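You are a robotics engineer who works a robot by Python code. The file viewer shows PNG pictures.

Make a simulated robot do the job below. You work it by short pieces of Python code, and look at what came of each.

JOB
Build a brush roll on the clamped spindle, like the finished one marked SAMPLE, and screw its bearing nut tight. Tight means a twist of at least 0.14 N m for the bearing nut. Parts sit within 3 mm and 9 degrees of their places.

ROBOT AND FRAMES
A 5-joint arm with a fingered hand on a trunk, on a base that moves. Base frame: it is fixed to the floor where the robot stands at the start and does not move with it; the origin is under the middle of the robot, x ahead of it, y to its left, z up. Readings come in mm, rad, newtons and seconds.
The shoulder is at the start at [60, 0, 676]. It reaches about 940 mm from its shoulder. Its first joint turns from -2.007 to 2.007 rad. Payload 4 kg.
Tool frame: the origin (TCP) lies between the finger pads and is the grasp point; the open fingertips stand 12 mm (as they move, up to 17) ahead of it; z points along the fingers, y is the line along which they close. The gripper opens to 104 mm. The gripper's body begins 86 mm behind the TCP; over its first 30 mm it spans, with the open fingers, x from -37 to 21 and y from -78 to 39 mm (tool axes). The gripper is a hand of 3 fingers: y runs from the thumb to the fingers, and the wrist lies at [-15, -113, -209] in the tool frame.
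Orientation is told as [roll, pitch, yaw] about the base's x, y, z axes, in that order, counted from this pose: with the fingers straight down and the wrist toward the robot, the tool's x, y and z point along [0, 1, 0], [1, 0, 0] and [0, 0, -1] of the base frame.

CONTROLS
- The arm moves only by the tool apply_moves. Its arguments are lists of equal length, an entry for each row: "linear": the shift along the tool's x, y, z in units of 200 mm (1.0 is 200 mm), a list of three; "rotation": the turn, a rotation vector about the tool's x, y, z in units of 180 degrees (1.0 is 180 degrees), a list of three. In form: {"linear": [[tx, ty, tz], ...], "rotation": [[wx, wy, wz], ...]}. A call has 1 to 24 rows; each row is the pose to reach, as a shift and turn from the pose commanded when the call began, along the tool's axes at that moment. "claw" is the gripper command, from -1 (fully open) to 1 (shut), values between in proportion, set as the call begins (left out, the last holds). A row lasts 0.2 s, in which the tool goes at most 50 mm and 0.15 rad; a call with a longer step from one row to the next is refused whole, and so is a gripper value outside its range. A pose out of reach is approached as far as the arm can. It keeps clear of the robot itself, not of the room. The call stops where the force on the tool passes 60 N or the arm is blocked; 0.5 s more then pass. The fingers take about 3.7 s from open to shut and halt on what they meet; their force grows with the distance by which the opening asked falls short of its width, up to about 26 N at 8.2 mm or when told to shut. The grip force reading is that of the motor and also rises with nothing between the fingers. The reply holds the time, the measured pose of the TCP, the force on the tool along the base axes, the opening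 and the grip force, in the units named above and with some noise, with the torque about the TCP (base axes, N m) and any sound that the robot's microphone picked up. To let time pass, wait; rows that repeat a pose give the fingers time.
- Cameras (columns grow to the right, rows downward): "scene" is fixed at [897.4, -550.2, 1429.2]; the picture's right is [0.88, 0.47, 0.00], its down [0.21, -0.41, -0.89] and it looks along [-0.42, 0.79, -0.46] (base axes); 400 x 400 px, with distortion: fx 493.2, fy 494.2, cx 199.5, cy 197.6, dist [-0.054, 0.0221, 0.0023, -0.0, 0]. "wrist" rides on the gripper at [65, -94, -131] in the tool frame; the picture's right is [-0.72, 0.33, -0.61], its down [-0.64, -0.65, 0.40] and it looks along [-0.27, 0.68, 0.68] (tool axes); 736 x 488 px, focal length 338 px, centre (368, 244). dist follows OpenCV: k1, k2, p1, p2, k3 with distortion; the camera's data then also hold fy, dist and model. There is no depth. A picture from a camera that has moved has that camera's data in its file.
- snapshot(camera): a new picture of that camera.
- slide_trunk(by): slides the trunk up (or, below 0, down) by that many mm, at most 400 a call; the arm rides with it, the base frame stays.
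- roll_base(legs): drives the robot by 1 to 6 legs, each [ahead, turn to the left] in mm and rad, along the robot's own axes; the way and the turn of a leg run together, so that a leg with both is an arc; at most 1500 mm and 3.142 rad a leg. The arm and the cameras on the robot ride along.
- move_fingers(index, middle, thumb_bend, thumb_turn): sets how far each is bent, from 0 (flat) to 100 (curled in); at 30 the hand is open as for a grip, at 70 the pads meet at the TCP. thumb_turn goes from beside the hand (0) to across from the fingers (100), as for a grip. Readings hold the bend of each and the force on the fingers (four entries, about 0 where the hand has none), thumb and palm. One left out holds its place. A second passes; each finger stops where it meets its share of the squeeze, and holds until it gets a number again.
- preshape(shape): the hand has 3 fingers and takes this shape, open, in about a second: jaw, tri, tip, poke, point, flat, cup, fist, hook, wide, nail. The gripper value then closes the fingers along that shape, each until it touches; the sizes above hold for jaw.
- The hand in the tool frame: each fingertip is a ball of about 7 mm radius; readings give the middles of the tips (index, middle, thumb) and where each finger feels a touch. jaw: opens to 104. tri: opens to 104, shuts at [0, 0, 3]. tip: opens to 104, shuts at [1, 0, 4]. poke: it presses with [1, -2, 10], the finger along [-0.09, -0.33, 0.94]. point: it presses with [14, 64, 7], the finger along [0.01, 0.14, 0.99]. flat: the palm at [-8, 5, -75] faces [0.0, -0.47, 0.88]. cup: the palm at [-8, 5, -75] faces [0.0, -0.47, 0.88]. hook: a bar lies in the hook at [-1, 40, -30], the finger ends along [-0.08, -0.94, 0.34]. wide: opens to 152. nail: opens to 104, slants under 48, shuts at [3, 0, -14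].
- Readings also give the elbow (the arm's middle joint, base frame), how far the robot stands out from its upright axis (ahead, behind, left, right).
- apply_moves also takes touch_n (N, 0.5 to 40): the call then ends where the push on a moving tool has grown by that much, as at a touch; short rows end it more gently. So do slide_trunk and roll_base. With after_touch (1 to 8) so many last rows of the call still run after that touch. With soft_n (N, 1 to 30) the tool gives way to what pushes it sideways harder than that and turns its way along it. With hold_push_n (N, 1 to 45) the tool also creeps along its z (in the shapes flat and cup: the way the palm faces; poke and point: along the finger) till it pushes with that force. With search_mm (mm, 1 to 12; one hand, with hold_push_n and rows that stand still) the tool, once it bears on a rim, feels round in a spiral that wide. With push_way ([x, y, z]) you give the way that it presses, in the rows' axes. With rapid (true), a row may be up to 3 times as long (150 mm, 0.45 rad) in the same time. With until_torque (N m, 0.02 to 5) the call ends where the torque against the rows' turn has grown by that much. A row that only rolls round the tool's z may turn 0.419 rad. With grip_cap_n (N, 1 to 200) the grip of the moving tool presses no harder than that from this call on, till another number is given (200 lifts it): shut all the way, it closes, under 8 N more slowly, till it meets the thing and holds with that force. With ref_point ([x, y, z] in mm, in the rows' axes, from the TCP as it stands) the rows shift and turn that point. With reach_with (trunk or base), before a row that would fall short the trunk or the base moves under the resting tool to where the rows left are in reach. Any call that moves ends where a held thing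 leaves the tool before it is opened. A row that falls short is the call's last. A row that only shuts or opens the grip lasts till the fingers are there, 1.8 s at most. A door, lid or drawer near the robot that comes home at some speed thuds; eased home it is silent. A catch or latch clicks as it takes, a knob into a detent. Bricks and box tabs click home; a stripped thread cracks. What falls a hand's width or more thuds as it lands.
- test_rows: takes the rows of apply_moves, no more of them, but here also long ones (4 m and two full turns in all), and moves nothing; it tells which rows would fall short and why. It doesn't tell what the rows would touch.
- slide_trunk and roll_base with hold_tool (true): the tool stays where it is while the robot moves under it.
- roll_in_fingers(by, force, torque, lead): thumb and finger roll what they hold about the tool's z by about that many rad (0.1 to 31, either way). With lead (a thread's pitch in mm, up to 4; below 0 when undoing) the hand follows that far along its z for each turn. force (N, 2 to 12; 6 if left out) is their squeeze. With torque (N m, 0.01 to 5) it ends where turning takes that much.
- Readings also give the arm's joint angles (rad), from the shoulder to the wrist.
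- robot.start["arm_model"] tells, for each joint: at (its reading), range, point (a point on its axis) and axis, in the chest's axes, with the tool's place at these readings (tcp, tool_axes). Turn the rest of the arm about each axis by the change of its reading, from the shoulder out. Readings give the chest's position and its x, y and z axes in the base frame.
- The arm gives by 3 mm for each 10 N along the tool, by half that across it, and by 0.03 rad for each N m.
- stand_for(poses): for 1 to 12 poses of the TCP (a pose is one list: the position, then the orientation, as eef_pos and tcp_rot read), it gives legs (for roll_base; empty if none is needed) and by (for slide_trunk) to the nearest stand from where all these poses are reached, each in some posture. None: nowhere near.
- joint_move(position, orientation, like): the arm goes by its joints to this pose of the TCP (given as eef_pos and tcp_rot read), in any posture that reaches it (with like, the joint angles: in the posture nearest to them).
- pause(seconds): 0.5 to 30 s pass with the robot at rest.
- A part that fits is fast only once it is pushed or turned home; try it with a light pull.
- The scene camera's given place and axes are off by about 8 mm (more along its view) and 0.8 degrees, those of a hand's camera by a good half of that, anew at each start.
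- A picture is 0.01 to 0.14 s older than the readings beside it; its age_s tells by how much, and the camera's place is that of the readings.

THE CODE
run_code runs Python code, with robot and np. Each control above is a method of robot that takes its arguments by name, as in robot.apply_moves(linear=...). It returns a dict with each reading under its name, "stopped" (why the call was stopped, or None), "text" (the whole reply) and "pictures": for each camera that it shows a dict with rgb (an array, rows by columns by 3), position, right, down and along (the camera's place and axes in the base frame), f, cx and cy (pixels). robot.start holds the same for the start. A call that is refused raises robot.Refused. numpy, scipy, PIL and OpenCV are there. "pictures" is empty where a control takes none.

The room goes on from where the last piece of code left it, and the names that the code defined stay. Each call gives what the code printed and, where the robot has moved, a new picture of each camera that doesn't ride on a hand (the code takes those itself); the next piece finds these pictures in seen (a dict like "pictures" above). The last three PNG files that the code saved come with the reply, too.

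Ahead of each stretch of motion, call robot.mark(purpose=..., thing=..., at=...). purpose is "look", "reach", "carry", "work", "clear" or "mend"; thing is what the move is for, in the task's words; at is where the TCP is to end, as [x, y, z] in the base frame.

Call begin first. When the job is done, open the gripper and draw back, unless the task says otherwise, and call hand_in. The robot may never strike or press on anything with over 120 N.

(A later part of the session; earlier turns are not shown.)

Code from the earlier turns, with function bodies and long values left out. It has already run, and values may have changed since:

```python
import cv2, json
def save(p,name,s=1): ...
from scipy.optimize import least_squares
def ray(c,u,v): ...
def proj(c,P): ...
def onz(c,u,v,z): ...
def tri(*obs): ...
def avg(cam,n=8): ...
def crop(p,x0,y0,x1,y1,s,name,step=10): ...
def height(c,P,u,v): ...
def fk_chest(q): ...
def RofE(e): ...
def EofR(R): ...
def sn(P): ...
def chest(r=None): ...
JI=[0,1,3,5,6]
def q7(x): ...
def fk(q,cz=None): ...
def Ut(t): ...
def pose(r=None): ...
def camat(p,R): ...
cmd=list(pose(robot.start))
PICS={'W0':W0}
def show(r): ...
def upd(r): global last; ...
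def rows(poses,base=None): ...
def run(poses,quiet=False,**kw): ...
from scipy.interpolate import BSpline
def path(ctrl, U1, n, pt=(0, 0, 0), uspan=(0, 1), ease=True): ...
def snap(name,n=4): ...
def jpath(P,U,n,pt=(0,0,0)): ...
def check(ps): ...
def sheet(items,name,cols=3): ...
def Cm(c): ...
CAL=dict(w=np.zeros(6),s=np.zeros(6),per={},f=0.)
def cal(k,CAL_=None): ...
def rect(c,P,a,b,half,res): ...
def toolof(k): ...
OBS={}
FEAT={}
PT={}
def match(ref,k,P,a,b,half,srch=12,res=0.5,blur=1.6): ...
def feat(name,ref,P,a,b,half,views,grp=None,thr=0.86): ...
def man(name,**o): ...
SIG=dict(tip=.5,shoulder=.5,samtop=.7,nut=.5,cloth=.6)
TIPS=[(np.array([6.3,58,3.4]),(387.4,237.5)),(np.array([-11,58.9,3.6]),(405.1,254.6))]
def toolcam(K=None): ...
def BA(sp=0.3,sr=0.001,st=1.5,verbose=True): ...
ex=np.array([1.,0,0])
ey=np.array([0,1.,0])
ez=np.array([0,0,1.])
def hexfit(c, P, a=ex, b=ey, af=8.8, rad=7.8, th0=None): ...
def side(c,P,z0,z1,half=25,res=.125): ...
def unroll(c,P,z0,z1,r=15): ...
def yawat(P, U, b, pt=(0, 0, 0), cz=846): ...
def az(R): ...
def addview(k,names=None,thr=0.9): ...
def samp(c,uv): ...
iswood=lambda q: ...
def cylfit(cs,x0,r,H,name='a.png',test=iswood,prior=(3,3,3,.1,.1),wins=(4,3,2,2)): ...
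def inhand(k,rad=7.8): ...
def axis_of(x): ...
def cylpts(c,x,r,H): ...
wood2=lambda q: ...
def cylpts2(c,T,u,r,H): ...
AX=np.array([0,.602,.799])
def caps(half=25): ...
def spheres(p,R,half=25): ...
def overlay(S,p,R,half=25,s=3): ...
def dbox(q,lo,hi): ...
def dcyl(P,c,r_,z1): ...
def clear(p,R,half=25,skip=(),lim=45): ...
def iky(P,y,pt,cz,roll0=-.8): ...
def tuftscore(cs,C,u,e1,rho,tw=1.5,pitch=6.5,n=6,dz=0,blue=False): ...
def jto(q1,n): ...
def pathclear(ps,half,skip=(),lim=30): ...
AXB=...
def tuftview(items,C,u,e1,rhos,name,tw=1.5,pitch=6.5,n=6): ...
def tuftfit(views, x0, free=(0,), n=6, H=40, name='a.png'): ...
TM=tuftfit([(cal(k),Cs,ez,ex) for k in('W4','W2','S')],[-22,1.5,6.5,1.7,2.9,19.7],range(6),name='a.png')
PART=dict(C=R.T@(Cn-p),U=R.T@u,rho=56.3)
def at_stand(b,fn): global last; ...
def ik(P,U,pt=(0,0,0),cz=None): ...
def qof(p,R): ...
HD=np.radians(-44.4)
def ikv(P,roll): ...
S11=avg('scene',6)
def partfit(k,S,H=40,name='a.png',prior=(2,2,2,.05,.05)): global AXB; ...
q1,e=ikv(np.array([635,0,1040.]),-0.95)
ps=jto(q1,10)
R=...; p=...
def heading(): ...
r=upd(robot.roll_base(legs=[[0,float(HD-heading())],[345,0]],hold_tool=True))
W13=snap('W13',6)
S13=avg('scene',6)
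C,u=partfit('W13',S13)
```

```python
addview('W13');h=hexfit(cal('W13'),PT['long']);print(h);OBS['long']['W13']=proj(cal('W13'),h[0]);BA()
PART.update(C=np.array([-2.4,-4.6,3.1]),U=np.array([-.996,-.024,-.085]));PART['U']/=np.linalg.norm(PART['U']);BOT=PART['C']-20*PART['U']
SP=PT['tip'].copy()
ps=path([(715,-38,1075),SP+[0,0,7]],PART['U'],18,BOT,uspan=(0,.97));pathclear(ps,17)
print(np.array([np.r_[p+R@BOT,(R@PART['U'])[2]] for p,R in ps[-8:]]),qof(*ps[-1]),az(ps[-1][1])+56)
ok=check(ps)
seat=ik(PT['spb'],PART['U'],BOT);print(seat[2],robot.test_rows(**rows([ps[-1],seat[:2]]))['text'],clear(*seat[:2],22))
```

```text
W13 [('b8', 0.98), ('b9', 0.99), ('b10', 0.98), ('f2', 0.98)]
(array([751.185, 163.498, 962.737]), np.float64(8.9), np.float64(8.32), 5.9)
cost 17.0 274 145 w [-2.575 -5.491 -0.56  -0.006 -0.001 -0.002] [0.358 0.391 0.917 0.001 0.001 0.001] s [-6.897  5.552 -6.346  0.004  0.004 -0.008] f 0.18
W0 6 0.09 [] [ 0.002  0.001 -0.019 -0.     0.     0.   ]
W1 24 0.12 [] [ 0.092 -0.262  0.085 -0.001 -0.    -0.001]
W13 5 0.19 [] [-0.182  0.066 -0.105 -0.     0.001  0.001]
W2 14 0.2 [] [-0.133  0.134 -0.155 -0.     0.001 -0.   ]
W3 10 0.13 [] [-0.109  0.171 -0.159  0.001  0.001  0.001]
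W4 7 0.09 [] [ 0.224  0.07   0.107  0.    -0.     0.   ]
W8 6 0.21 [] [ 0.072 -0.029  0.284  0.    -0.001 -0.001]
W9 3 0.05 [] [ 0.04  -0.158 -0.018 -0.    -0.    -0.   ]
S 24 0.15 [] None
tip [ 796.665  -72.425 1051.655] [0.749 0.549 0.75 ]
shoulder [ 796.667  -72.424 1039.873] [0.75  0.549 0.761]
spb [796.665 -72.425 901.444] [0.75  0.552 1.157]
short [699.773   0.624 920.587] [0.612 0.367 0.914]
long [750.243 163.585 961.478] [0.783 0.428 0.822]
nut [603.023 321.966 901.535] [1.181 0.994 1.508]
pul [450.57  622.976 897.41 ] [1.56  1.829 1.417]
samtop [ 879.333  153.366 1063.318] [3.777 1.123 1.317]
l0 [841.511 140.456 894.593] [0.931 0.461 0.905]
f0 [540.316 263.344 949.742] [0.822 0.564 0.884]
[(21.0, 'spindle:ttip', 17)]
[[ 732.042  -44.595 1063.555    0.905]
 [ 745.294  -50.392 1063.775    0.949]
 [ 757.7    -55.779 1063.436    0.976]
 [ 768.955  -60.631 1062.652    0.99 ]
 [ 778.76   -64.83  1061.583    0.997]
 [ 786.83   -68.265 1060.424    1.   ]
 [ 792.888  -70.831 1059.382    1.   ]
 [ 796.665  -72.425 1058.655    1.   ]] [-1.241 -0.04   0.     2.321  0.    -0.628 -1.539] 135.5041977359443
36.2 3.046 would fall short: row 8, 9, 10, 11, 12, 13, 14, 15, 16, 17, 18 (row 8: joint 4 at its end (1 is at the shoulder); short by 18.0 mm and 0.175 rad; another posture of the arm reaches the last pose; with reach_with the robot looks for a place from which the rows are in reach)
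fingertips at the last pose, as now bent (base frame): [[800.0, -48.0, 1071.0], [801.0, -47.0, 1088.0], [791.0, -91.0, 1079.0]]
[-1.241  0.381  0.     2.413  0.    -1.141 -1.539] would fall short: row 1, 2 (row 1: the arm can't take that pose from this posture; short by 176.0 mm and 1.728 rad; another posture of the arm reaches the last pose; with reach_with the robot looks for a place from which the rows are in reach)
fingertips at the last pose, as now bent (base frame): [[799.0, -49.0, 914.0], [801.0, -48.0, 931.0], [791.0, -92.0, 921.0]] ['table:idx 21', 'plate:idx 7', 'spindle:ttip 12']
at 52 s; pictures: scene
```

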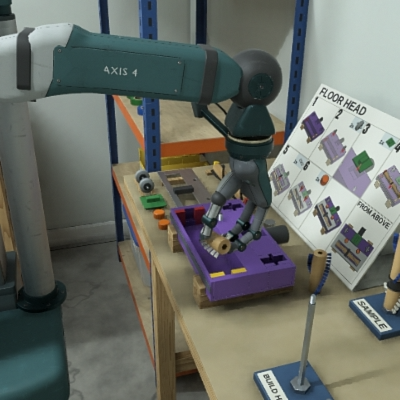

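```python
def jbez(qs,n):
    from math import comb
    Q=[qof(*cmd)]+list(qs);m=len(Q)-1;out=[]
    for i in range(1,n+1):
        s=i/n;s=0.25*s+0.75*(3*s*s-2*s**3);out.append(fk(sum(comb(m,j)*s**j*(1-s)**(m-j)*Q[j] for j in range(m+1)))[:2])
    return out
q1=ik(SP+[0,0,7],PART['U'],BOT)[2]
ps=jbez([q1],18);pathclear(ps,17);print(np.array([np.r_[p+R@BOT-SP,(R@PART['U'])[2]] for p,R in ps]))
def ikpr(P,pitch,roll,pt,x0):
    s=least_squares(lambda x:(lambda p,R,_:p+R@pt-P)(*fk(q7([x[0],x[1],x[2],pitch-x[1]-x[2],roll]))),x0);x=s.x
    return q7([x[0],x[1],x[2],pitch-x[1]-x[2],roll]),np.linalg.norm(s.fun)
def path2(ctrl,q1,n,pt=np.zeros(3),uspan=(0,1)):
    # curve of tool point pt, wrist pitch and roll going evenly to those of q1
    pt=np.array(pt,float);C=np.array([cmd[0]+cmd[1]@pt]+[np.array(c,float) for c in ctrl]);k=min(2,len(C)-1)
    kn=np.r_[np.zeros(k),np.linspace(0,1,len(C)-k+1),np.ones(k)];X=BSpline(kn,C,k)(np.linspace(0,1,400))
    L=np.r_[0,np.cumsum(np.linalg.norm(np.diff(X,axis=0),axis=1)+1e-9)];L/=L[-1];q0=qof(*cmd);q=q0;out=[];Q=[]
    for i in range(1,n+1):
        s=i/n;s=0.25*s+0.75*(3*s*s-2*s**3);P=np.array([np.interp(s,L,X[:,j]) for j in range(3)]);a=np.clip((s-uspan[0])/(uspan[1]-uspan[0]),0,1);m=(1-a)*q0+a*q1
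        q,e=ikpr(P,m[1:6].sum(),m[6],pt,q[[0,1,3]]);out.append(fk(q)[:2]);Q.append(q[JI])
        if e>.3: print('short',i,e)
    print('joints min',np.min(Q,0),'max',np.max(Q,0));return out
ps=path2([(765,-25,1085),SP+[0,0,7]],q1,18,BOT);pathclear(ps,17);print(np.array([np.r_[p+R@BOT-SP,(R@PART['U'])[2]] for p,R in ps[-7:]]))
if check(ps):
    r=run(ps);W14=snap('W14',8);S14=avg('scene',8);print(toolof('W14')[0]);save(W14,'b.png',2);C,u=partfit('W14',S14)
```

```text
[(-6.0, 'spindle:ttip', 15)]
[[-176.541   81.261  -17.165    0.094]
 [-167.479   81.775  -24.289    0.114]
 [-155.356   82.269  -32.984    0.146]
 [-140.603   82.538  -42.294    0.192]
 [-123.743   82.336  -51.229    0.253]
 [-105.418   81.386  -58.838    0.329]
 [ -86.39    79.406  -64.287    0.417]
 [ -67.515   76.142  -66.947    0.513]
 [ -49.689   71.414  -66.46     0.612]
 [ -33.758   65.155  -62.785    0.708]
 [ -20.425   57.45   -56.203    0.793]
 [ -10.154   48.549  -47.284    0.865]
 [  -3.096   38.864  -36.819    0.92 ]
 [   0.938   28.945  -25.724    0.959]
 [   2.457   19.43   -14.945    0.983]
 [   2.218   10.997   -5.385    0.995]
 [   1.11     4.316    2.156    0.999]
 [   0.       0.       7.       1.   ]]
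joints min [-1.455 -0.124  1.444 -0.628 -1.539] max [-1.241  0.268  2.321  1.396 -0.332]
[(21.0, 'spindle:ttip', 17)]
[[-43.31   35.155  16.564   0.865]
 [-31.302  28.218  16.415   0.92 ]
 [-20.947  21.148  15.318   0.959]
 [-12.584  14.287  13.407   0.983]
 [ -6.383   8.118  11.025   0.995]
 [ -2.275   3.188   8.697   0.999]
 [ -0.     -0.      7.      1.   ]]
14.6 0.141 every row is in reach
fingertips at the last pose, as now bent (base frame): [[800.0, -48.0, 1071.0], [801.0, -47.0, 1088.0], [791.0, -91.0, 1079.0]]
{'stopped': None, 'time': 55.9, 'eef_pos': [793.0, -67.5, 1078.5], 'tcp_rot': [-1.484, 0.029, 1.387], 'wrist_force': [0.4, -0.6, -1.1], 'moment': [-0.03, 0.0, -0.01], 'gripper_width': 28.5, 'grip_force': 8.0, 'finger forces': [4.9, 2.6, 0.0, 0.0, 7.4, 0.0], 'fingertips': [[5.4, 19.4, 4.3], [-9.3, 21.1, 4.0], [0.1, -24.3, 2.9]], 'bend': [60.0, 60.0, 58.0, 100.0], 'joint angles': [-1.241, -0.047, 0.0, 2.321, 0.0, -0.616, -1.545], 'chest position': [243.5, -239.6, 974.3]}
{'touch': [[5.5, 15.2, 5.2], [-9.8, 15.0, 4.8], [-0.4, -19.3, 4.2]], "joints allow a turn about the tool's z of": [0.175, -0.175]}
cmd [ 794.255  -67.353 1076.418] [-1.486  0.024  1.388]
[ 792.702  -67.238 1078.662]
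top [ 796.289  -71.579 1100.345] lean deg [ 3.02  -5.741] sd [0.324 0.404 0.127] [0.78  0.981]
in tool C [-1.862 -4.858  2.156] U [-0.999  0.029  0.015] | world [ 794.112  -72.378 1080.48 ] [0.109 0.04  0.993]
at 56 s; pictures: scene, b.png, a.png
```

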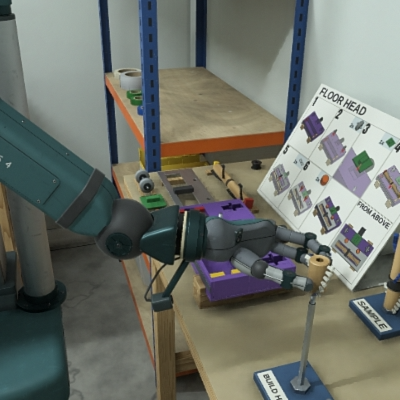

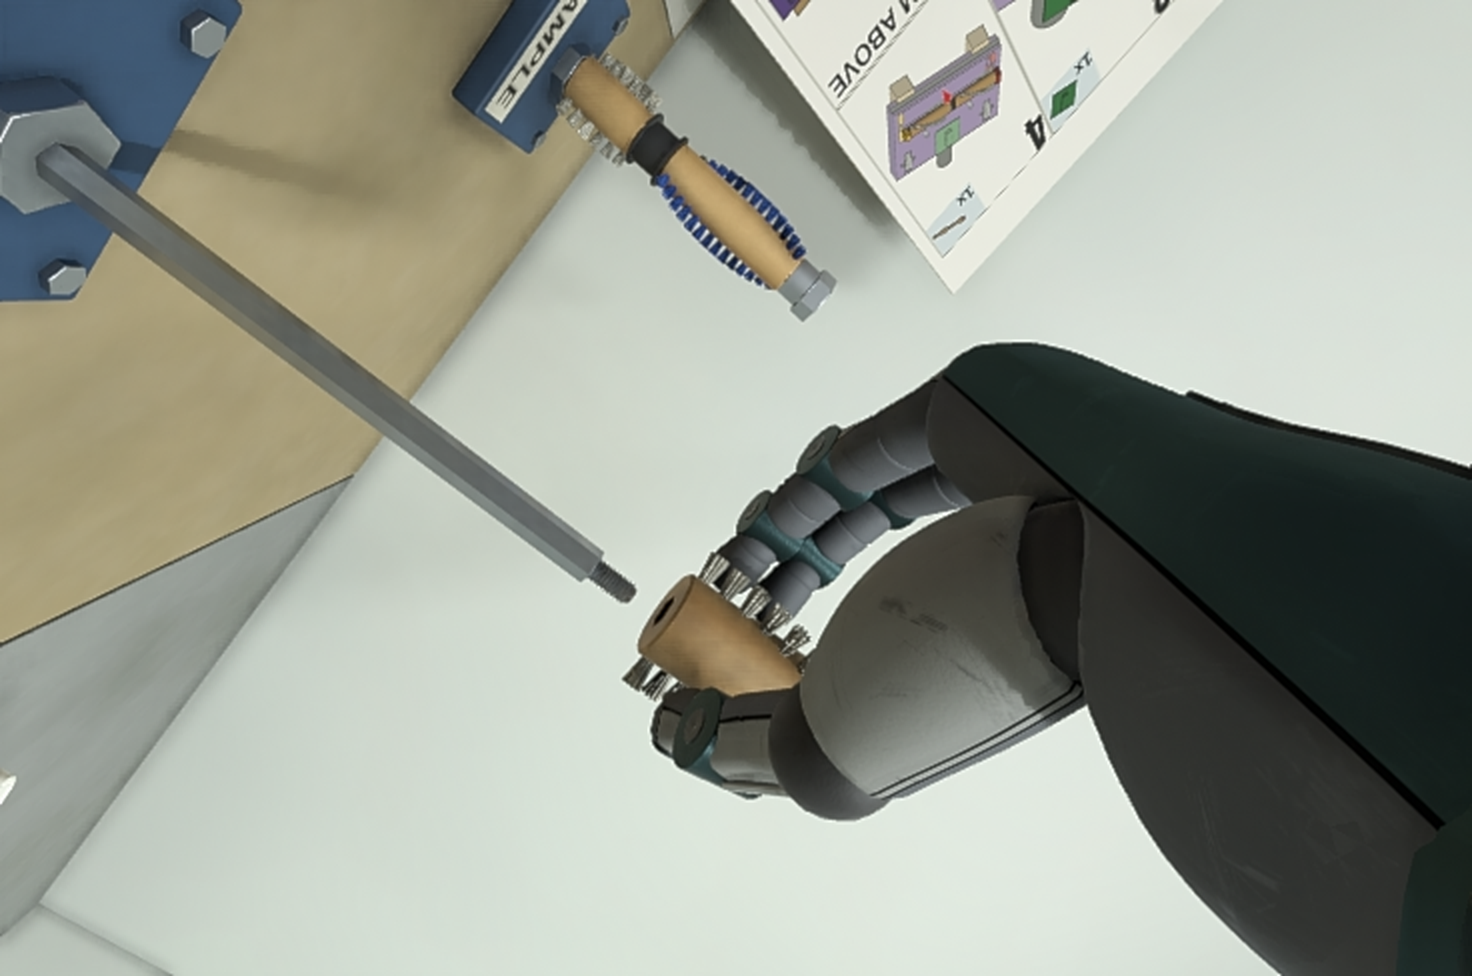

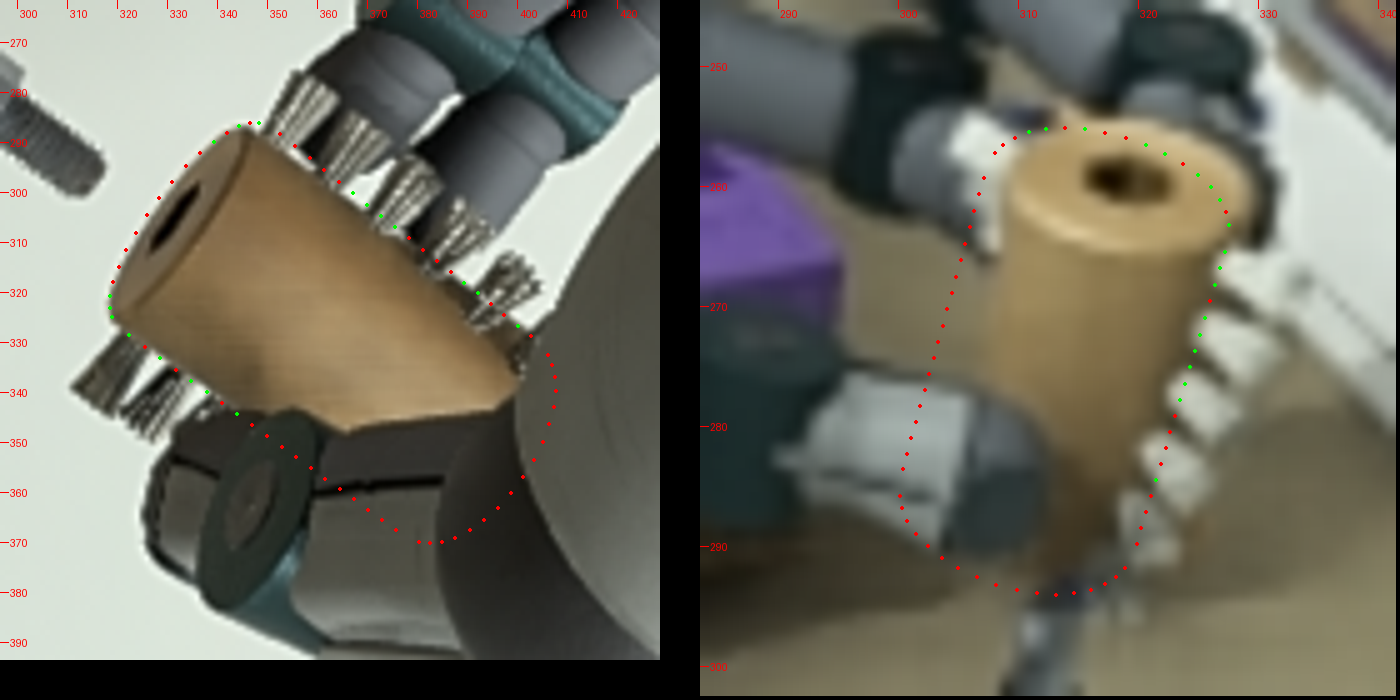

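```python
def blob(c,u,v,r=9):
    g=np.asarray(c['rgb'],float)[...,0];U,V=np.meshgrid(np.arange(int(u)-r,int(u)+r+1),np.arange(int(v)-r,int(v)+r+1));q=cv2.resize(g[V,U],None,fx=8,fy=8,interpolation=cv2.INTER_CUBIC)
    m=q.shape[0]//2;lo=q[m-16:m+16,m-16:m+16].min();wood=wood2(np.asarray(c['rgb'],float)[V,U]);hi=np.percentile(g[V,U][wood],45)
    n,L=cv2.connectedComponents((q<lo+.6*(hi-lo)).astype('uint8'));sub=L[m-12:m+12,m-12:m+12];k=np.bincount(sub[sub>0]).argmax();y,x=np.nonzero(L==k)
    return np.array([U[0,0]+(x.mean()+.5)/8-.5,V[0,0]+(y.mean()+.5)/8-.5])
for k in('W10','W11','W13','W14'): print(k,blob(PICS[k],332,304.5))
for S,q in((S11,(311.8,269.8)),(S13,(223.8,246.3)),(S14,(319.1,259.3))): print(blob(S,*q,6))
for k in('W13','W14'): print([proj(cal(k),PT[n]) for n in('tip','shoulder','spb','samtop')])
sheet([(W14,280,265,350,335,9,5),(W14,0,35,70,110,9,5),(W13,570,425,620,475,12,5)],'a.png')
sheet([(S14,295,245,340,315,14,5),(W14,385,120,425,170,14,5)],'b.png')
```

```text
W10 [331.583 304.377]
W11 [331.542 304.452]
W13 [330.886 305.262]
W14 [331.368 305.171]
[311.849 269.88 ]
[223.939 246.422]
[319.099 259.561]
[array([602.797, 455.062]), array([585.821, 443.136]), array([466.549, 359.377]), array([770.119, 120.323])]
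[array([316.941, 295.256]), array([297.949, 280.86 ]), array([28.305, 76.485]), array([409.622, 149.986])]
at 56 s; pictures: a.png, b.png
```

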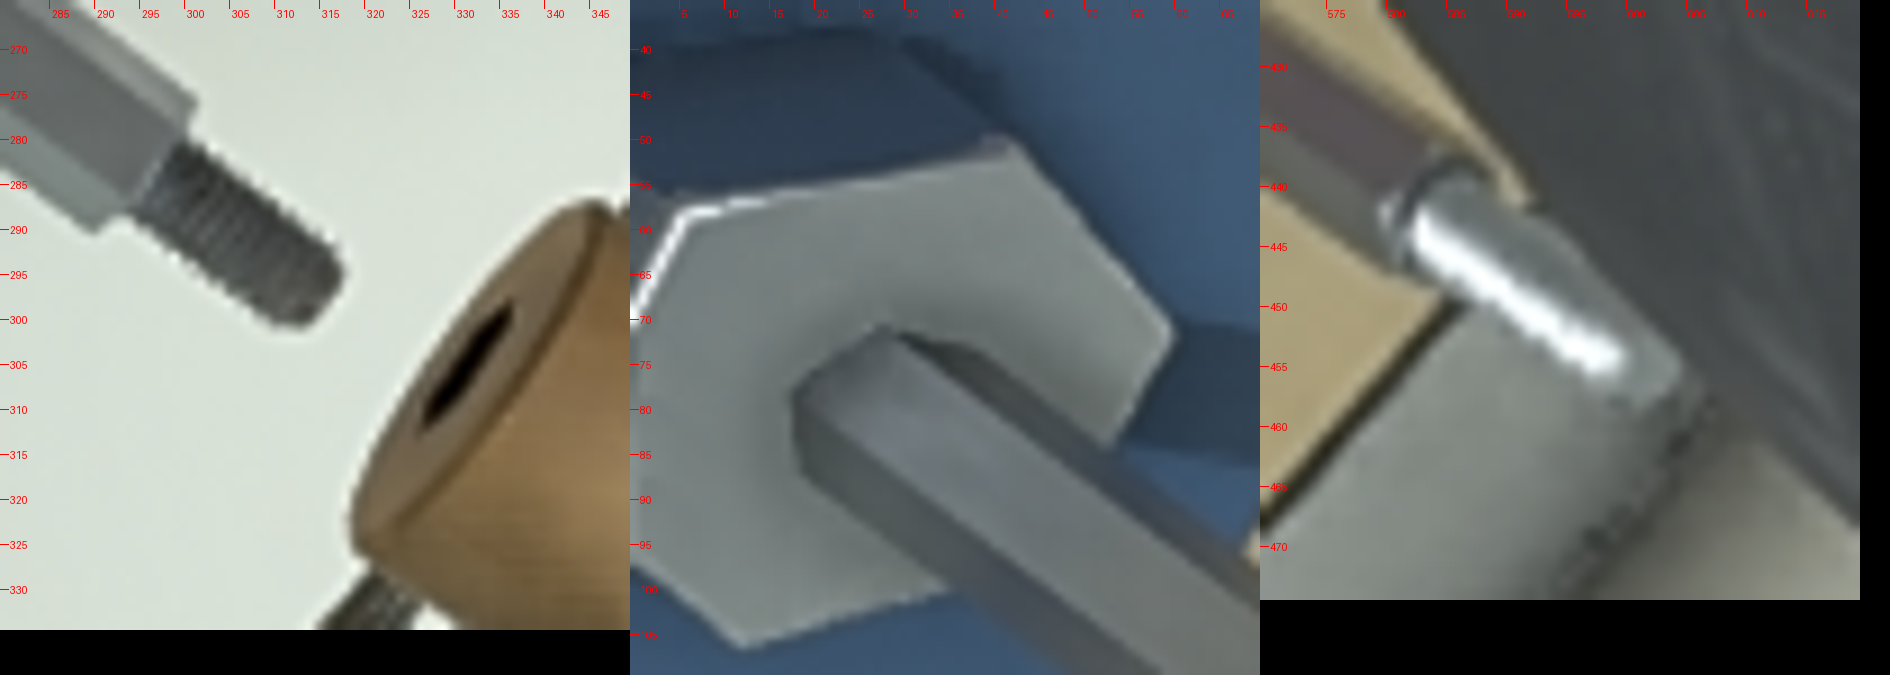

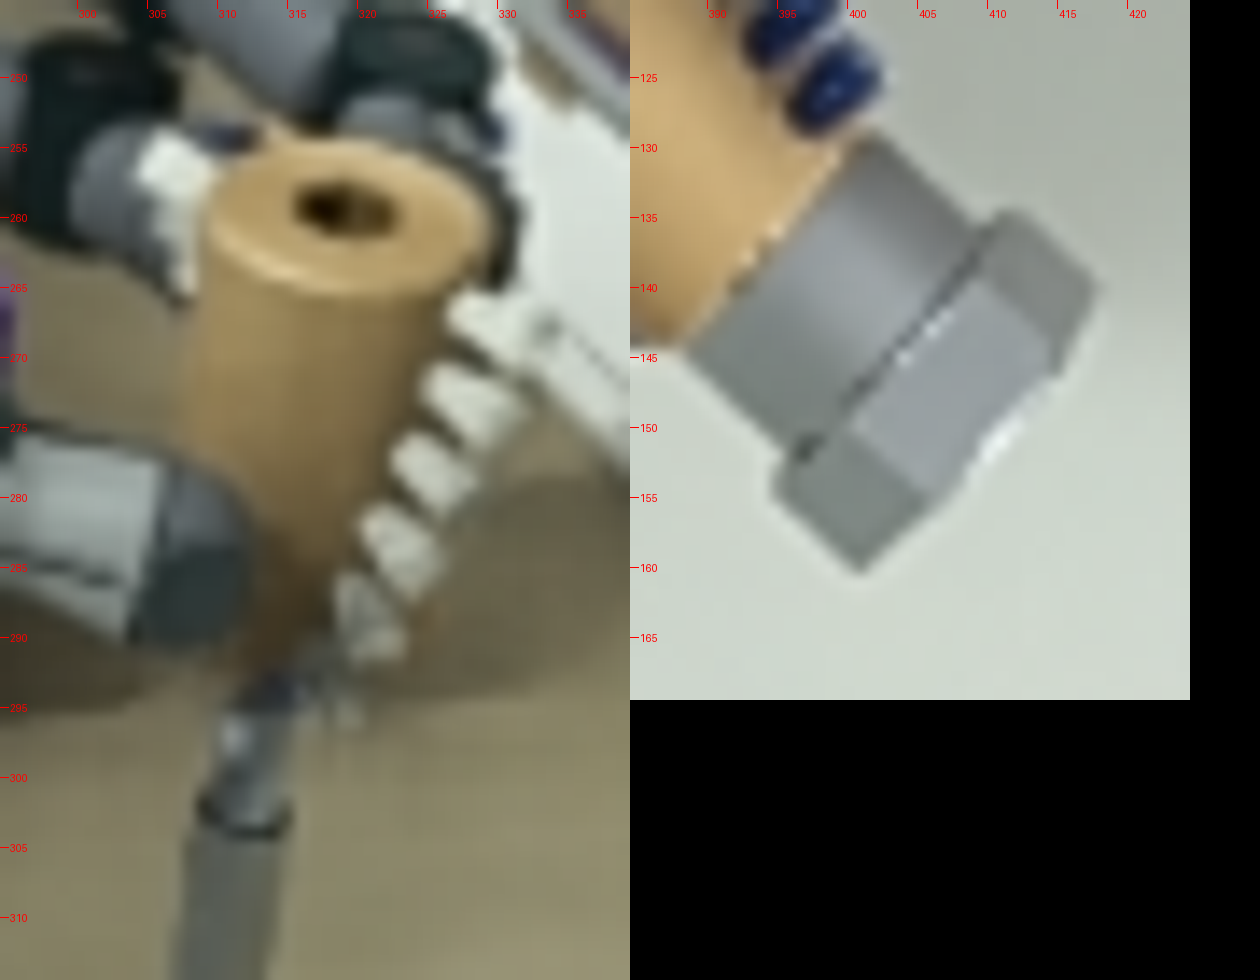

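```python
addview('W14',thr=.88)
man('tip',W14=(315.2,298.2),W13=(602.0,455.5));man('shoulder',W14=(295.6,283.2),W13=(584.6,443.3));man('spb',W14=(27.3,78.3));man('samtop',W14=(409.4,150.3))
GRP={'W13':1,'W14':1};ODO={}
def BA(sp=0.3,sr=0.001,st=1.5,verbose=True):
    names=[n for n in OBS if len(OBS[n])>1];views=sorted({k for n in names for k in OBS[n] if k!='S'});gs=sorted({GRP[k] for k in views if k in GRP});o=13+6*len(views);o2=o+3*len(gs)
    def unpack(x):
        K=dict(w=x[:6],s=x[6:12],f=x[12],per={k:x[13+6*i:19+6*i] for i,k in enumerate(views)});return K,x[o2:].reshape(-1,3),dict(zip(gs,x[o:o2].reshape(-1,3)))
    idx={k:[i for i,n in enumerate(names) if k in OBS[n]] for k in views+['S']}
    uv={k:np.array([OBS[names[i]][k] for i in idx[k]]) for k in idx};sg={k:np.array([SIG.get(names[i],.3) for i in idx[k]])[:,None] for k in idx}
    def f(x):
        K,X,G=unpack(x);r=[]
        for k in idx: r.append(((proj(cal(k,K),X[idx[k]])-uv[k])/sg[k]).ravel())
        r+= [K['w'][:3]/4,K['w'][3:]/.007,K['s'][:3]/10,K['s'][3:]/.014,[K['f']/0.5]]
        for k in views:
            g=G.get(GRP.get(k),np.zeros(3));t=np.r_[g[:2],0]+g[2]*np.cross(ez,PICS[k]['position']-[796,-72,0])
            r+=[(K['per'][k][:3]-t)/sp,(K['per'][k][3:]-g[2]*ez)/sr]
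        r+=[g/[6,6,.01] for g in G.values()]
        for g in('fh','lab'):
            z=X[[i for i,n in enumerate(names) if n in FEAT and FEAT[n][4]==g],2];r.append((z-z.mean())/.2)
        t=X[names.index('tip')]
        r+=[(X[names.index(n)]-t)[:2]/.05 for n in('shoulder','spb')]
        tc=toolcam(K)
        for P,u in TIPS: r.append((proj(tc,P)-u)/st)
        return np.concatenate(r)
    x0=np.r_[CAL['w'],CAL['s'],CAL['f'],np.concatenate([CAL['per'].get(k,np.zeros(6)) for k in views]),np.concatenate([ODO.get(g,np.zeros(3)) for g in gs]),np.concatenate([PT[n] for n in names])]
    s=least_squares(f,x0,x_scale='jac');s=least_squares(f,s.x,x_scale='jac',loss='soft_l1',f_scale=2,max_nfev=15);K,X,G=unpack(s.x);CAL.update(K);ODO.update(G)
    for n,P in zip(names,X): PT[n]=P
    print('cost',round(s.cost,1),len(s.fun),len(x0),'w',K['w'],'s',K['s'],'f',round(K['f'],2),'odo',G)
    if verbose:
        for k in idx:
            e=np.linalg.norm(np.atleast_2d(proj(cal(k),X[idx[k]]))-uv[k],axis=1);print(k,len(e),round(float(np.sqrt((e**2).mean())),2),[(names[idx[k][i]],round(float(e[i]),1)) for i in np.where(e>.9)[0]],K['per'].get(k))
    print({n:PT[n].round(1).tolist() for n in('tip','shoulder','spb','long','nut','pul','samtop')})
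BA()
for k,S,qa,qb in(('W11',S11,(311.85,269.88),(331.3,304.3)),('W13',S13,(223.94,246.42),(330.7,305.1)),('W14',S14,(319.1,259.5),(331.1,305.0))):
    p,R=toolof(k);c=cal(k);s=cal(S)
    def f(x):
        C=x[:3];U=np.array([-1,x[3],x[4]]);U/=np.linalg.norm(U)
        return np.r_[(proj(c,p+R@(C-20*U))-qb)/.2,(proj(s,p+R@(C+20*U))-qa)/.2,(x[3:]-[-.02,-.085])/.015]
    x=least_squares(f,[-2,-4,3,-.02,-.085]);U=np.r_[-1,x.x[3:]];U/=np.linalg.norm(U);print(k,x.x,x.fun,'bottom-tip',p+R@(x.x[:3]-20*U)-PT['tip'],R@U)
```

```text
W14 [('b0', 0.99), ('l2', 0.97)]
tip [ 796.948  -72.899 1051.531] [0.6, 0.5, 0.3, 0.2, 0.5, 1.1, 0.4]
shoulder [ 797.129  -72.944 1039.565] [0.8, 0.3, 0.1, 0.3, 0.5, 0.9, 0.7]
spb [796.76  -73.16  901.998] [0.2, 0.2]
samtop [ 879.733  153.383 1063.273] [0.1, 0.1, 0.2]
cost 21.6 299 154 w [-2.307 -5.787 -0.681 -0.007 -0.003 -0.004] s [-4.05   7.027 -6.304  0.006  0.    -0.009] f 0.19 odo {1: array([0.209, 0.848, 0.003])}
W0 6 0.11 [] [-0.016  0.029 -0.079 -0.     0.001  0.   ]
W1 24 0.13 [] [ 0.035 -0.376  0.111 -0.001 -0.001 -0.002]
W13 7 0.16 [] [-0.245 -0.079  0.023 -0.001  0.     0.003]
W14 6 0.46 [] [ 0.506  0.593 -0.089 -0.001 -0.     0.003]
W2 14 0.18 [] [-0.125  0.095 -0.135 -0.     0.001 -0.   ]
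W3 10 0.12 [] [-0.085  0.14  -0.143  0.     0.001  0.001]
W4 7 0.15 [] [ 0.097  0.091  0.045  0.001 -0.     0.   ]
W8 6 0.22 [] [ 0.121 -0.028  0.372  0.    -0.001 -0.   ]
W9 3 0.05 [] [-0.028  0.004 -0.052 -0.     0.     0.   ]
S 24 0.17 [] None
{'tip': [797.3, -72.6, 1051.6], 'shoulder': [797.3, -72.6, 1039.7], 'spb': [797.3, -72.6, 901.7], 'long': [749.8, 163.7, 961.5], 'nut': [601.9, 321.4, 901.9], 'pul': [448.5, 620.7, 898.2], 'samtop': [879.3, 153.9, 1063.0]}
W11 [-2.137 -2.766  4.708 -0.003 -0.097] [ 0.174 -0.155 -0.54   0.292  1.134 -0.78 ] bottom-tip [-36.708  80.211 -18.73 ] [ 0.504 -0.739  0.446]
W13 [-2.113 -3.201  4.735 -0.001 -0.101] [ 0.312 -0.116 -0.966  0.064  1.292 -1.078] bottom-tip [-183.377   80.735  -14.467] [ 0.866 -0.494  0.08 ]
W14 [-2.557 -2.736  5.519 -0.009 -0.098] [ 0.342  0.02   0.092  0.782  0.741 -0.896] bottom-tip [1.064 2.269 9.141] [-0.009  0.024  1.   ]
at 56 s; pictures: none, as the robot has not moved
```

```python
def local(k,names=('tip','shoulder')):
    c=cal(k);kk=k if isinstance(k,str) else 'S';e=np.mean([OBS[n][kk]-proj(c,PT[n]) for n in names if kk in OBS[n]],0);c['cx']+=e[0];c['cy']+=e[1];return c
cw,cs_=local('W14'),local(S14);print(cw['cx'],cw['cy'],cs_['cx'],cs_['cy'])
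def edgepts(c,a,b,n=12,win=2.5,feat=lambda q:q[...,0]/(q[...,1]+1)):
    a,b=np.array(a,float),np.array(b,float);t=(b-a)/np.linalg.norm(b-a);nn=np.array([t[1],-t[0]]);s=np.arange(-win,win+.01,.05);out=[]
    for w_ in np.linspace(0,1,n):
        P=a+(b-a)*w_;L=P+s[:,None]*nn;g=feat((samp(c,L)+samp(c,L+.6*t)+samp(c,L-.6*t))/3);g=(g-g[:8].mean())/(g[-8:].mean()-g[:8].mean());out.append(P+nn*(win-g.mean()*2*win))
    return np.array(out)
E1=edgepts(cs_,(308.7,266.5),(307.1,276),8,2,lambda q:q[...,0]-q[...,1]);print(E1)
def silres(c,C,u,E):
    o=[]
    for e in E:
        p0,d=ray(c,*e);n=np.cross(d,u);o.append(abs((C-p0)@n)/np.linalg.norm(n)-12)
    return np.array(o)
tips_w=[(0,1,(359.3,277.3)),(1,1,(370.5,285.6)),(2,1,(381.3,295.2)),(3,1,(391.2,305.5)),(4,1,(400.3,316.8)),(0,-1,(314.8,342.0)),(1,-1,(324.2,347.3))]
tips_s=[(5,-1,(332.0,269.6)),(4,-1,(330.3,275.3)),(3,-1,(327.3,280.3)),(2,-1,(324.3,285.3)),(1,-1,(321.3,290.2)),(5,1,(305.6,255.6))]
p,R=toolof('W14')
def tp(C,u,rho,k,sg,L=19.3):
    e1=ex-(ex@u)*u;e1/=np.linalg.norm(e1);z=(k-2.5)*TM[2];a=np.radians(rho+TM[1]*z);return C+z*u+sg*L*(np.cos(a)*e1+np.sin(a)*np.cross(u,e1))
def f(x):
    C=x[:3];u=np.r_[x[3:5],1];u/=np.linalg.norm(u)
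    return np.r_[(proj(cw,C-20*u)-(331.1,305.0))/.2,(proj(cs_,C+20*u)-(319.1,259.5))/.15,silres(cs_,C,u,E1)/.5,
      np.concatenate([(proj(cw,tp(C,u,x[5],k,s))-q)/.7 for k,s,q in tips_w]),np.concatenate([(proj(cs_,tp(C,u,x[5],k,s))-q)/.6 for k,s,q in tips_s])]
s=least_squares(f,np.r_[PT['tip']+[1,2,29],0,0,135.],loss='soft_l1');x=s.x;C=x[:3];u=np.r_[x[3:5],1];u/=np.linalg.norm(u)
print(s.fun);print('bottom-tip',C-20*u-PT['tip'],'lean',np.degrees(x[3:5]),'rows',x[5],np.sqrt(np.diag(np.linalg.inv(s.jac.T@s.jac))),R.T@(C-p),R.T@u)
print(tuftfit([(cw,C,u,ex),(cs_,C,u,ex)],np.r_[x[5],TM[1:]],name='a.png')[0],hexfit(cs_,C+20*u))
```

```text
367.23427350625013 244.16304228944068 199.60776632680444 197.50050796907306
[[308.446 266.457]
 [308.272 267.823]
 [308.084 269.188]
 [307.902 270.552]
 [307.681 271.911]
 [307.506 273.277]
 [307.308 274.639]
 [307.123 276.004]]
[ 0.45  -0.228  0.534 -0.527 -0.914 -0.793 -0.643 -0.504 -0.273 -0.152  0.024  0.17  -0.631  1.788 -0.929  1.384 -1.168  0.549 -0.688  0.128  0.309 -0.379
 -1.351 -0.909 -0.724 -0.517  0.617 -0.924 -0.58  -0.947 -0.121 -0.218 -0.058  0.046 -0.267 -0.024  0.737 -0.288]
bottom-tip [2.119 3.091 9.326] lean [-2.13   0.197] rows 134.15371819913952 [0.192 0.125 0.134 0.012 0.011 1.053] [-2.783 -2.253  5.912] [-0.992 -0.034 -0.122]
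133.63735224958702 (array([ 797.793,  -69.723, 1100.898]), np.float64(47.1), np.float64(8.15), 8.3)
at 56 s; pictures: a.png
```

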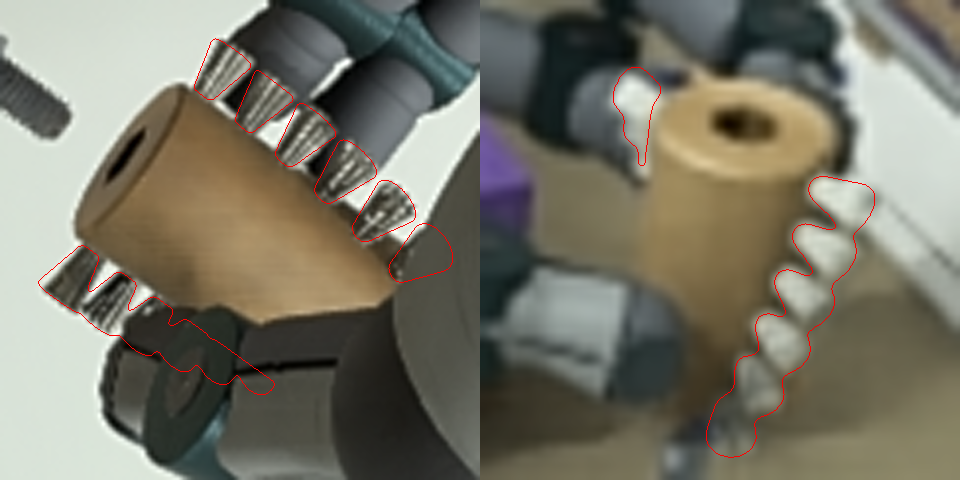

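```python
u=np.r_[np.radians([-1.4,.6]),1];u/=np.linalg.norm(u);Bw=PT['tip']+[1.7,2.8,9.2]
BOT=R.T@(Bw-p);PART['U']=R.T@u;PART['C']=BOT+20*PART['U'];REF='W14'
def look(name,n=4):
    snap(name,n);CAL['per'][name]=CAL['per'][REF].copy();return toolof(name)
def servo(cur,targets,U=None,pt=None):
    U=PART['U'] if U is None else U;pt=BOT if pt is None else pt
    dq=qof(*cmd)-qof(*cur);return [fk(ik(P,U,pt)[2]+dq)[:2] for P in targets]
def report(cur):
    p,R=cur;print('bottom-tip',p+R@BOT-PT['tip'],'lean',np.degrees((R@PART['U'])[:2]),'az',round(az(R),1))
T=PT['tip']
r=run(servo((p,R),[T+[.6,1,6.5],T+[0,0,3.5],T+[0,0,1.5]]),quiet=True);print(r['stopped'],r['wrist_force'])
cur=look('W15',6);report(cur);S15=avg('scene',6);W15=PICS['W15']
print('pred A',proj(cs_,cur[0]+cur[1]@(BOT+40*PART['U'])),'seen',blob(S15,318.5,265.5,6),'ideal',proj(cs_,T+[0,0,41.5]))
print('pred shoulder',proj(cal('W15'),PT['shoulder'])+[cw['cx']-367.5,cw['cy']-243.5],blob(W15,331.5,305))
sheet([(W15,290,270,360,340,11,5),(S15,295,250,340,315,12,5)],'a.png')
```

```text
None [0.3, -0.1, 0.5]
bottom-tip [-0.223  1.347 -0.476] lean [ 0.023 -0.116] az 79.5
pred A [317.02  266.986] seen [316.666 266.28 ] ideal [317.087 266.191]
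pred shoulder [311.332 294.15 ] [330.648 304.972]
at 57 s; pictures: scene, a.png
```

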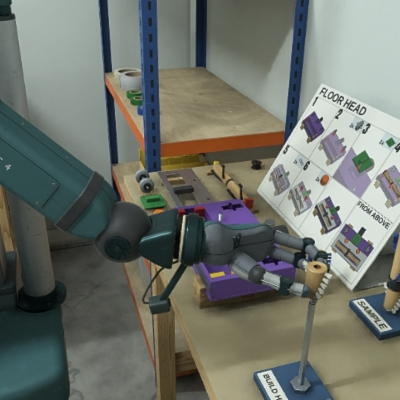

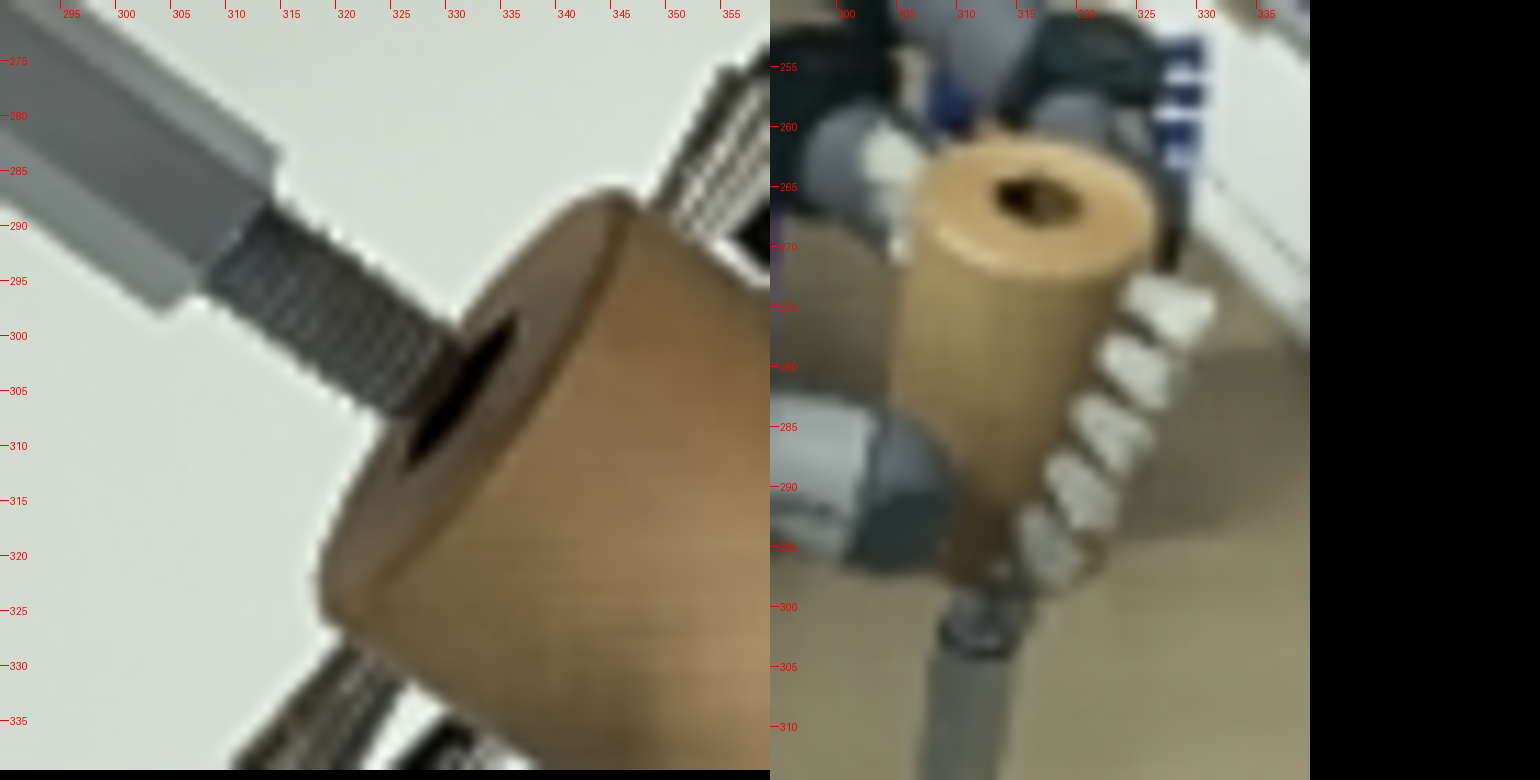

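```python
def spline_w(k,z0,z1):
    # centre line of the hex spindle in a hand picture
    c=cal(k);o=[]
    for z in np.linspace(z0,z1,12):
        P=np.r_[PT['tip'][:2],z];m=proj(c,P);t=proj(c,P+ez)-m;t/=np.linalg.norm(t);n=np.array([t[1],-t[0]]);s=np.arange(-17,17,.1)
        g=np.mean([samp(c,m+s[:,None]*n+j*t) for j in(-1,0,1)],0);d=np.linalg.norm(g[14:]-g[:-14],axis=1);s2=s[7:-7]
        def pk(msk): i=np.argmax(d*msk);w_=np.clip(d[i-12:i+13]-.5*d[i],0,None);return (w_*s2[i-12:i+13]).sum()/w_.sum()
        o.append(m+n*(pk((s2<-5.5)&(s2>-14.5))+pk((s2>5.5)&(s2<14.5)))/2)
    o=np.array(o);m=o.mean(0);t=np.linalg.svd(o-m)[2][0];t*=np.sign(t@(o[-1]-o[0]));return m,t,float(np.abs((o-m)@[t[1],-t[0]]).max())
def offs(k,S,q):
    m,t,e=spline_w(k,1010,1036);c=cal(k);d=(np.array(q)-m)@[t[1],-t[0]];p,R=toolof(k);B=p+R@BOT
    J=np.array([(proj(c,B+a)-proj(c,B))@[t[1],-t[0]] for a in(ex,ey)])
    A=B+PART.get('H',40)*R@PART['U'];qa=blob(S,*proj(cs_,A),6);A0=np.r_[PT['tip'][:2],A[2]];ts=proj(cs_,A0+ez)-proj(cs_,A0);ts/=np.linalg.norm(ts);ns=np.array([-ts[1],ts[0]])
    Js=np.array([(proj(cs_,A0+a)-proj(cs_,A0))@ns for a in(ex,ey)]);ds=(qa-proj(cs_,A0))@ns
    o=np.linalg.solve([J,Js],[d,ds]);print('line err',round(e,2),'px',round(d,2),round(ds,2),'offset mm',o);return o
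o=offs('W15',S15,(331,305))
def rel(ds):
    B=cmd[0]+cmd[1]@BOT;U=cmd[1].T@ez;return [ik(B+np.array(d,float),U,BOT)[:2] for d in ds]
r=run(rel([np.r_[-o*.8,-1.5],np.r_[-o,-5.5],np.r_[-o,-10]]),quiet=True,touch_n=3);print(r['stopped'],r['wrist_force'],r['finger forces'])
cur=look('W16',6);report(cur);S16=avg('scene',6);W16=PICS['W16'];o=offs('W16',S16,(331,305))
sheet([(W16,290,270,360,340,11,5),(S16,295,255,340,320,12,5)],'a.png')
```

```text
line err 0.02 px 0.91 -0.45 offset mm [-0.575  0.263]
None [0.1, -0.4, -0.3] [4.8, 2.6, 0.1, 0.1, 7.5, 0.0]
bottom-tip [  0.851   0.611 -10.228] lean [-0.051 -0.157] az 79.4
line err 0.04 px 0.06 0.05 offset mm [0.048 0.053]
at 58 s; pictures: scene, a.png
```

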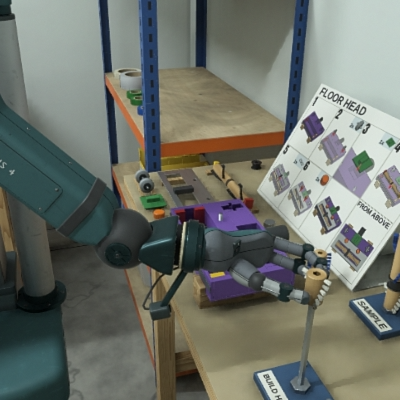

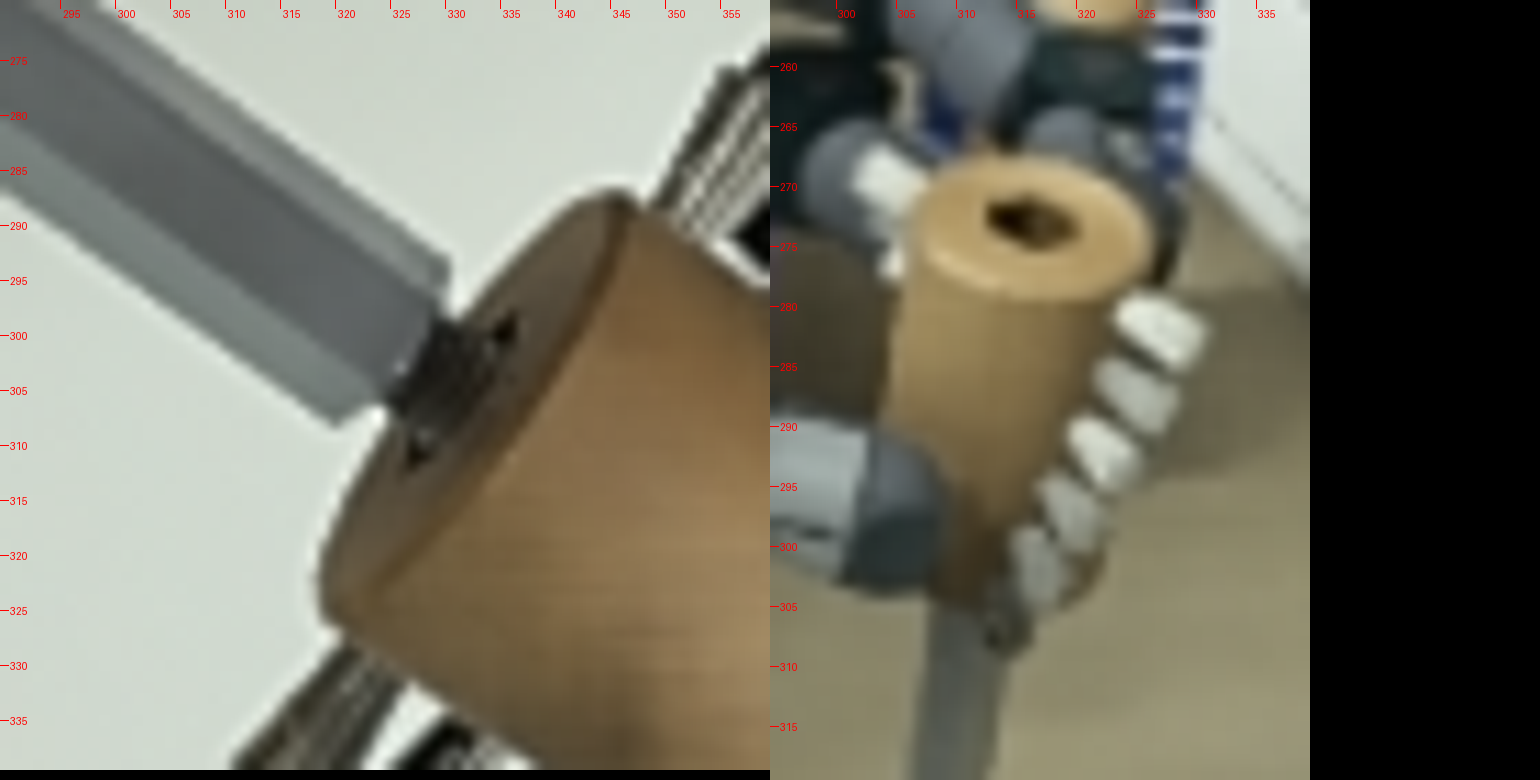

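```python
r=run(rel([(0,0,-z) for z in(1.5,3,4.5,6,9,13,18)]),touch_n=3)
cur=look('W17',6);report(cur);S17=avg('scene',6);W17=PICS['W17']
sheet([(W17,290,270,360,340,11,5),(S17,295,260,340,325,12,5)],'a.png')
```

```text
{'stopped': None, 'time': 59.8, 'eef_pos': [790.5, -71.4, 1043.4], 'tcp_rot': [-1.461, 0.021, 1.382], 'wrist_force': [1.0, 0.0, -0.2], 'moment': [-0.05, -0.02, 0.01], 'gripper_width': 28.6, 'grip_force': 7.6, 'finger forces': [4.8, 3.0, 0.0, 0.0, 7.4, 0.1], 'fingertips': [[6.3, 20.7, 4.6], [-10.9, 20.9, 3.4], [0.2, -23.0, 2.8]], 'bend': [59.0, 59.0, 58.0, 100.0], 'joint angles': [-1.236, 0.012, 0.0, 2.365, 0.0, -0.705, -1.522], 'chest position': [243.3, -239.7, 974.3]}
{'touch': [[6.6, 15.5, 4.8], [-10.9, 15.7, 5.5], [0.5, -18.3, 5.7]], "joints allow a turn about the tool's z of": [0.175, -0.175]}
cmd [ 793.725  -70.834 1040.909] [-1.46   0.018  1.38 ]
bottom-tip [ -0.223  -0.427 -27.466] lean [-0.045 -0.315] az 79.3
at 60 s; pictures: scene, a.png
```

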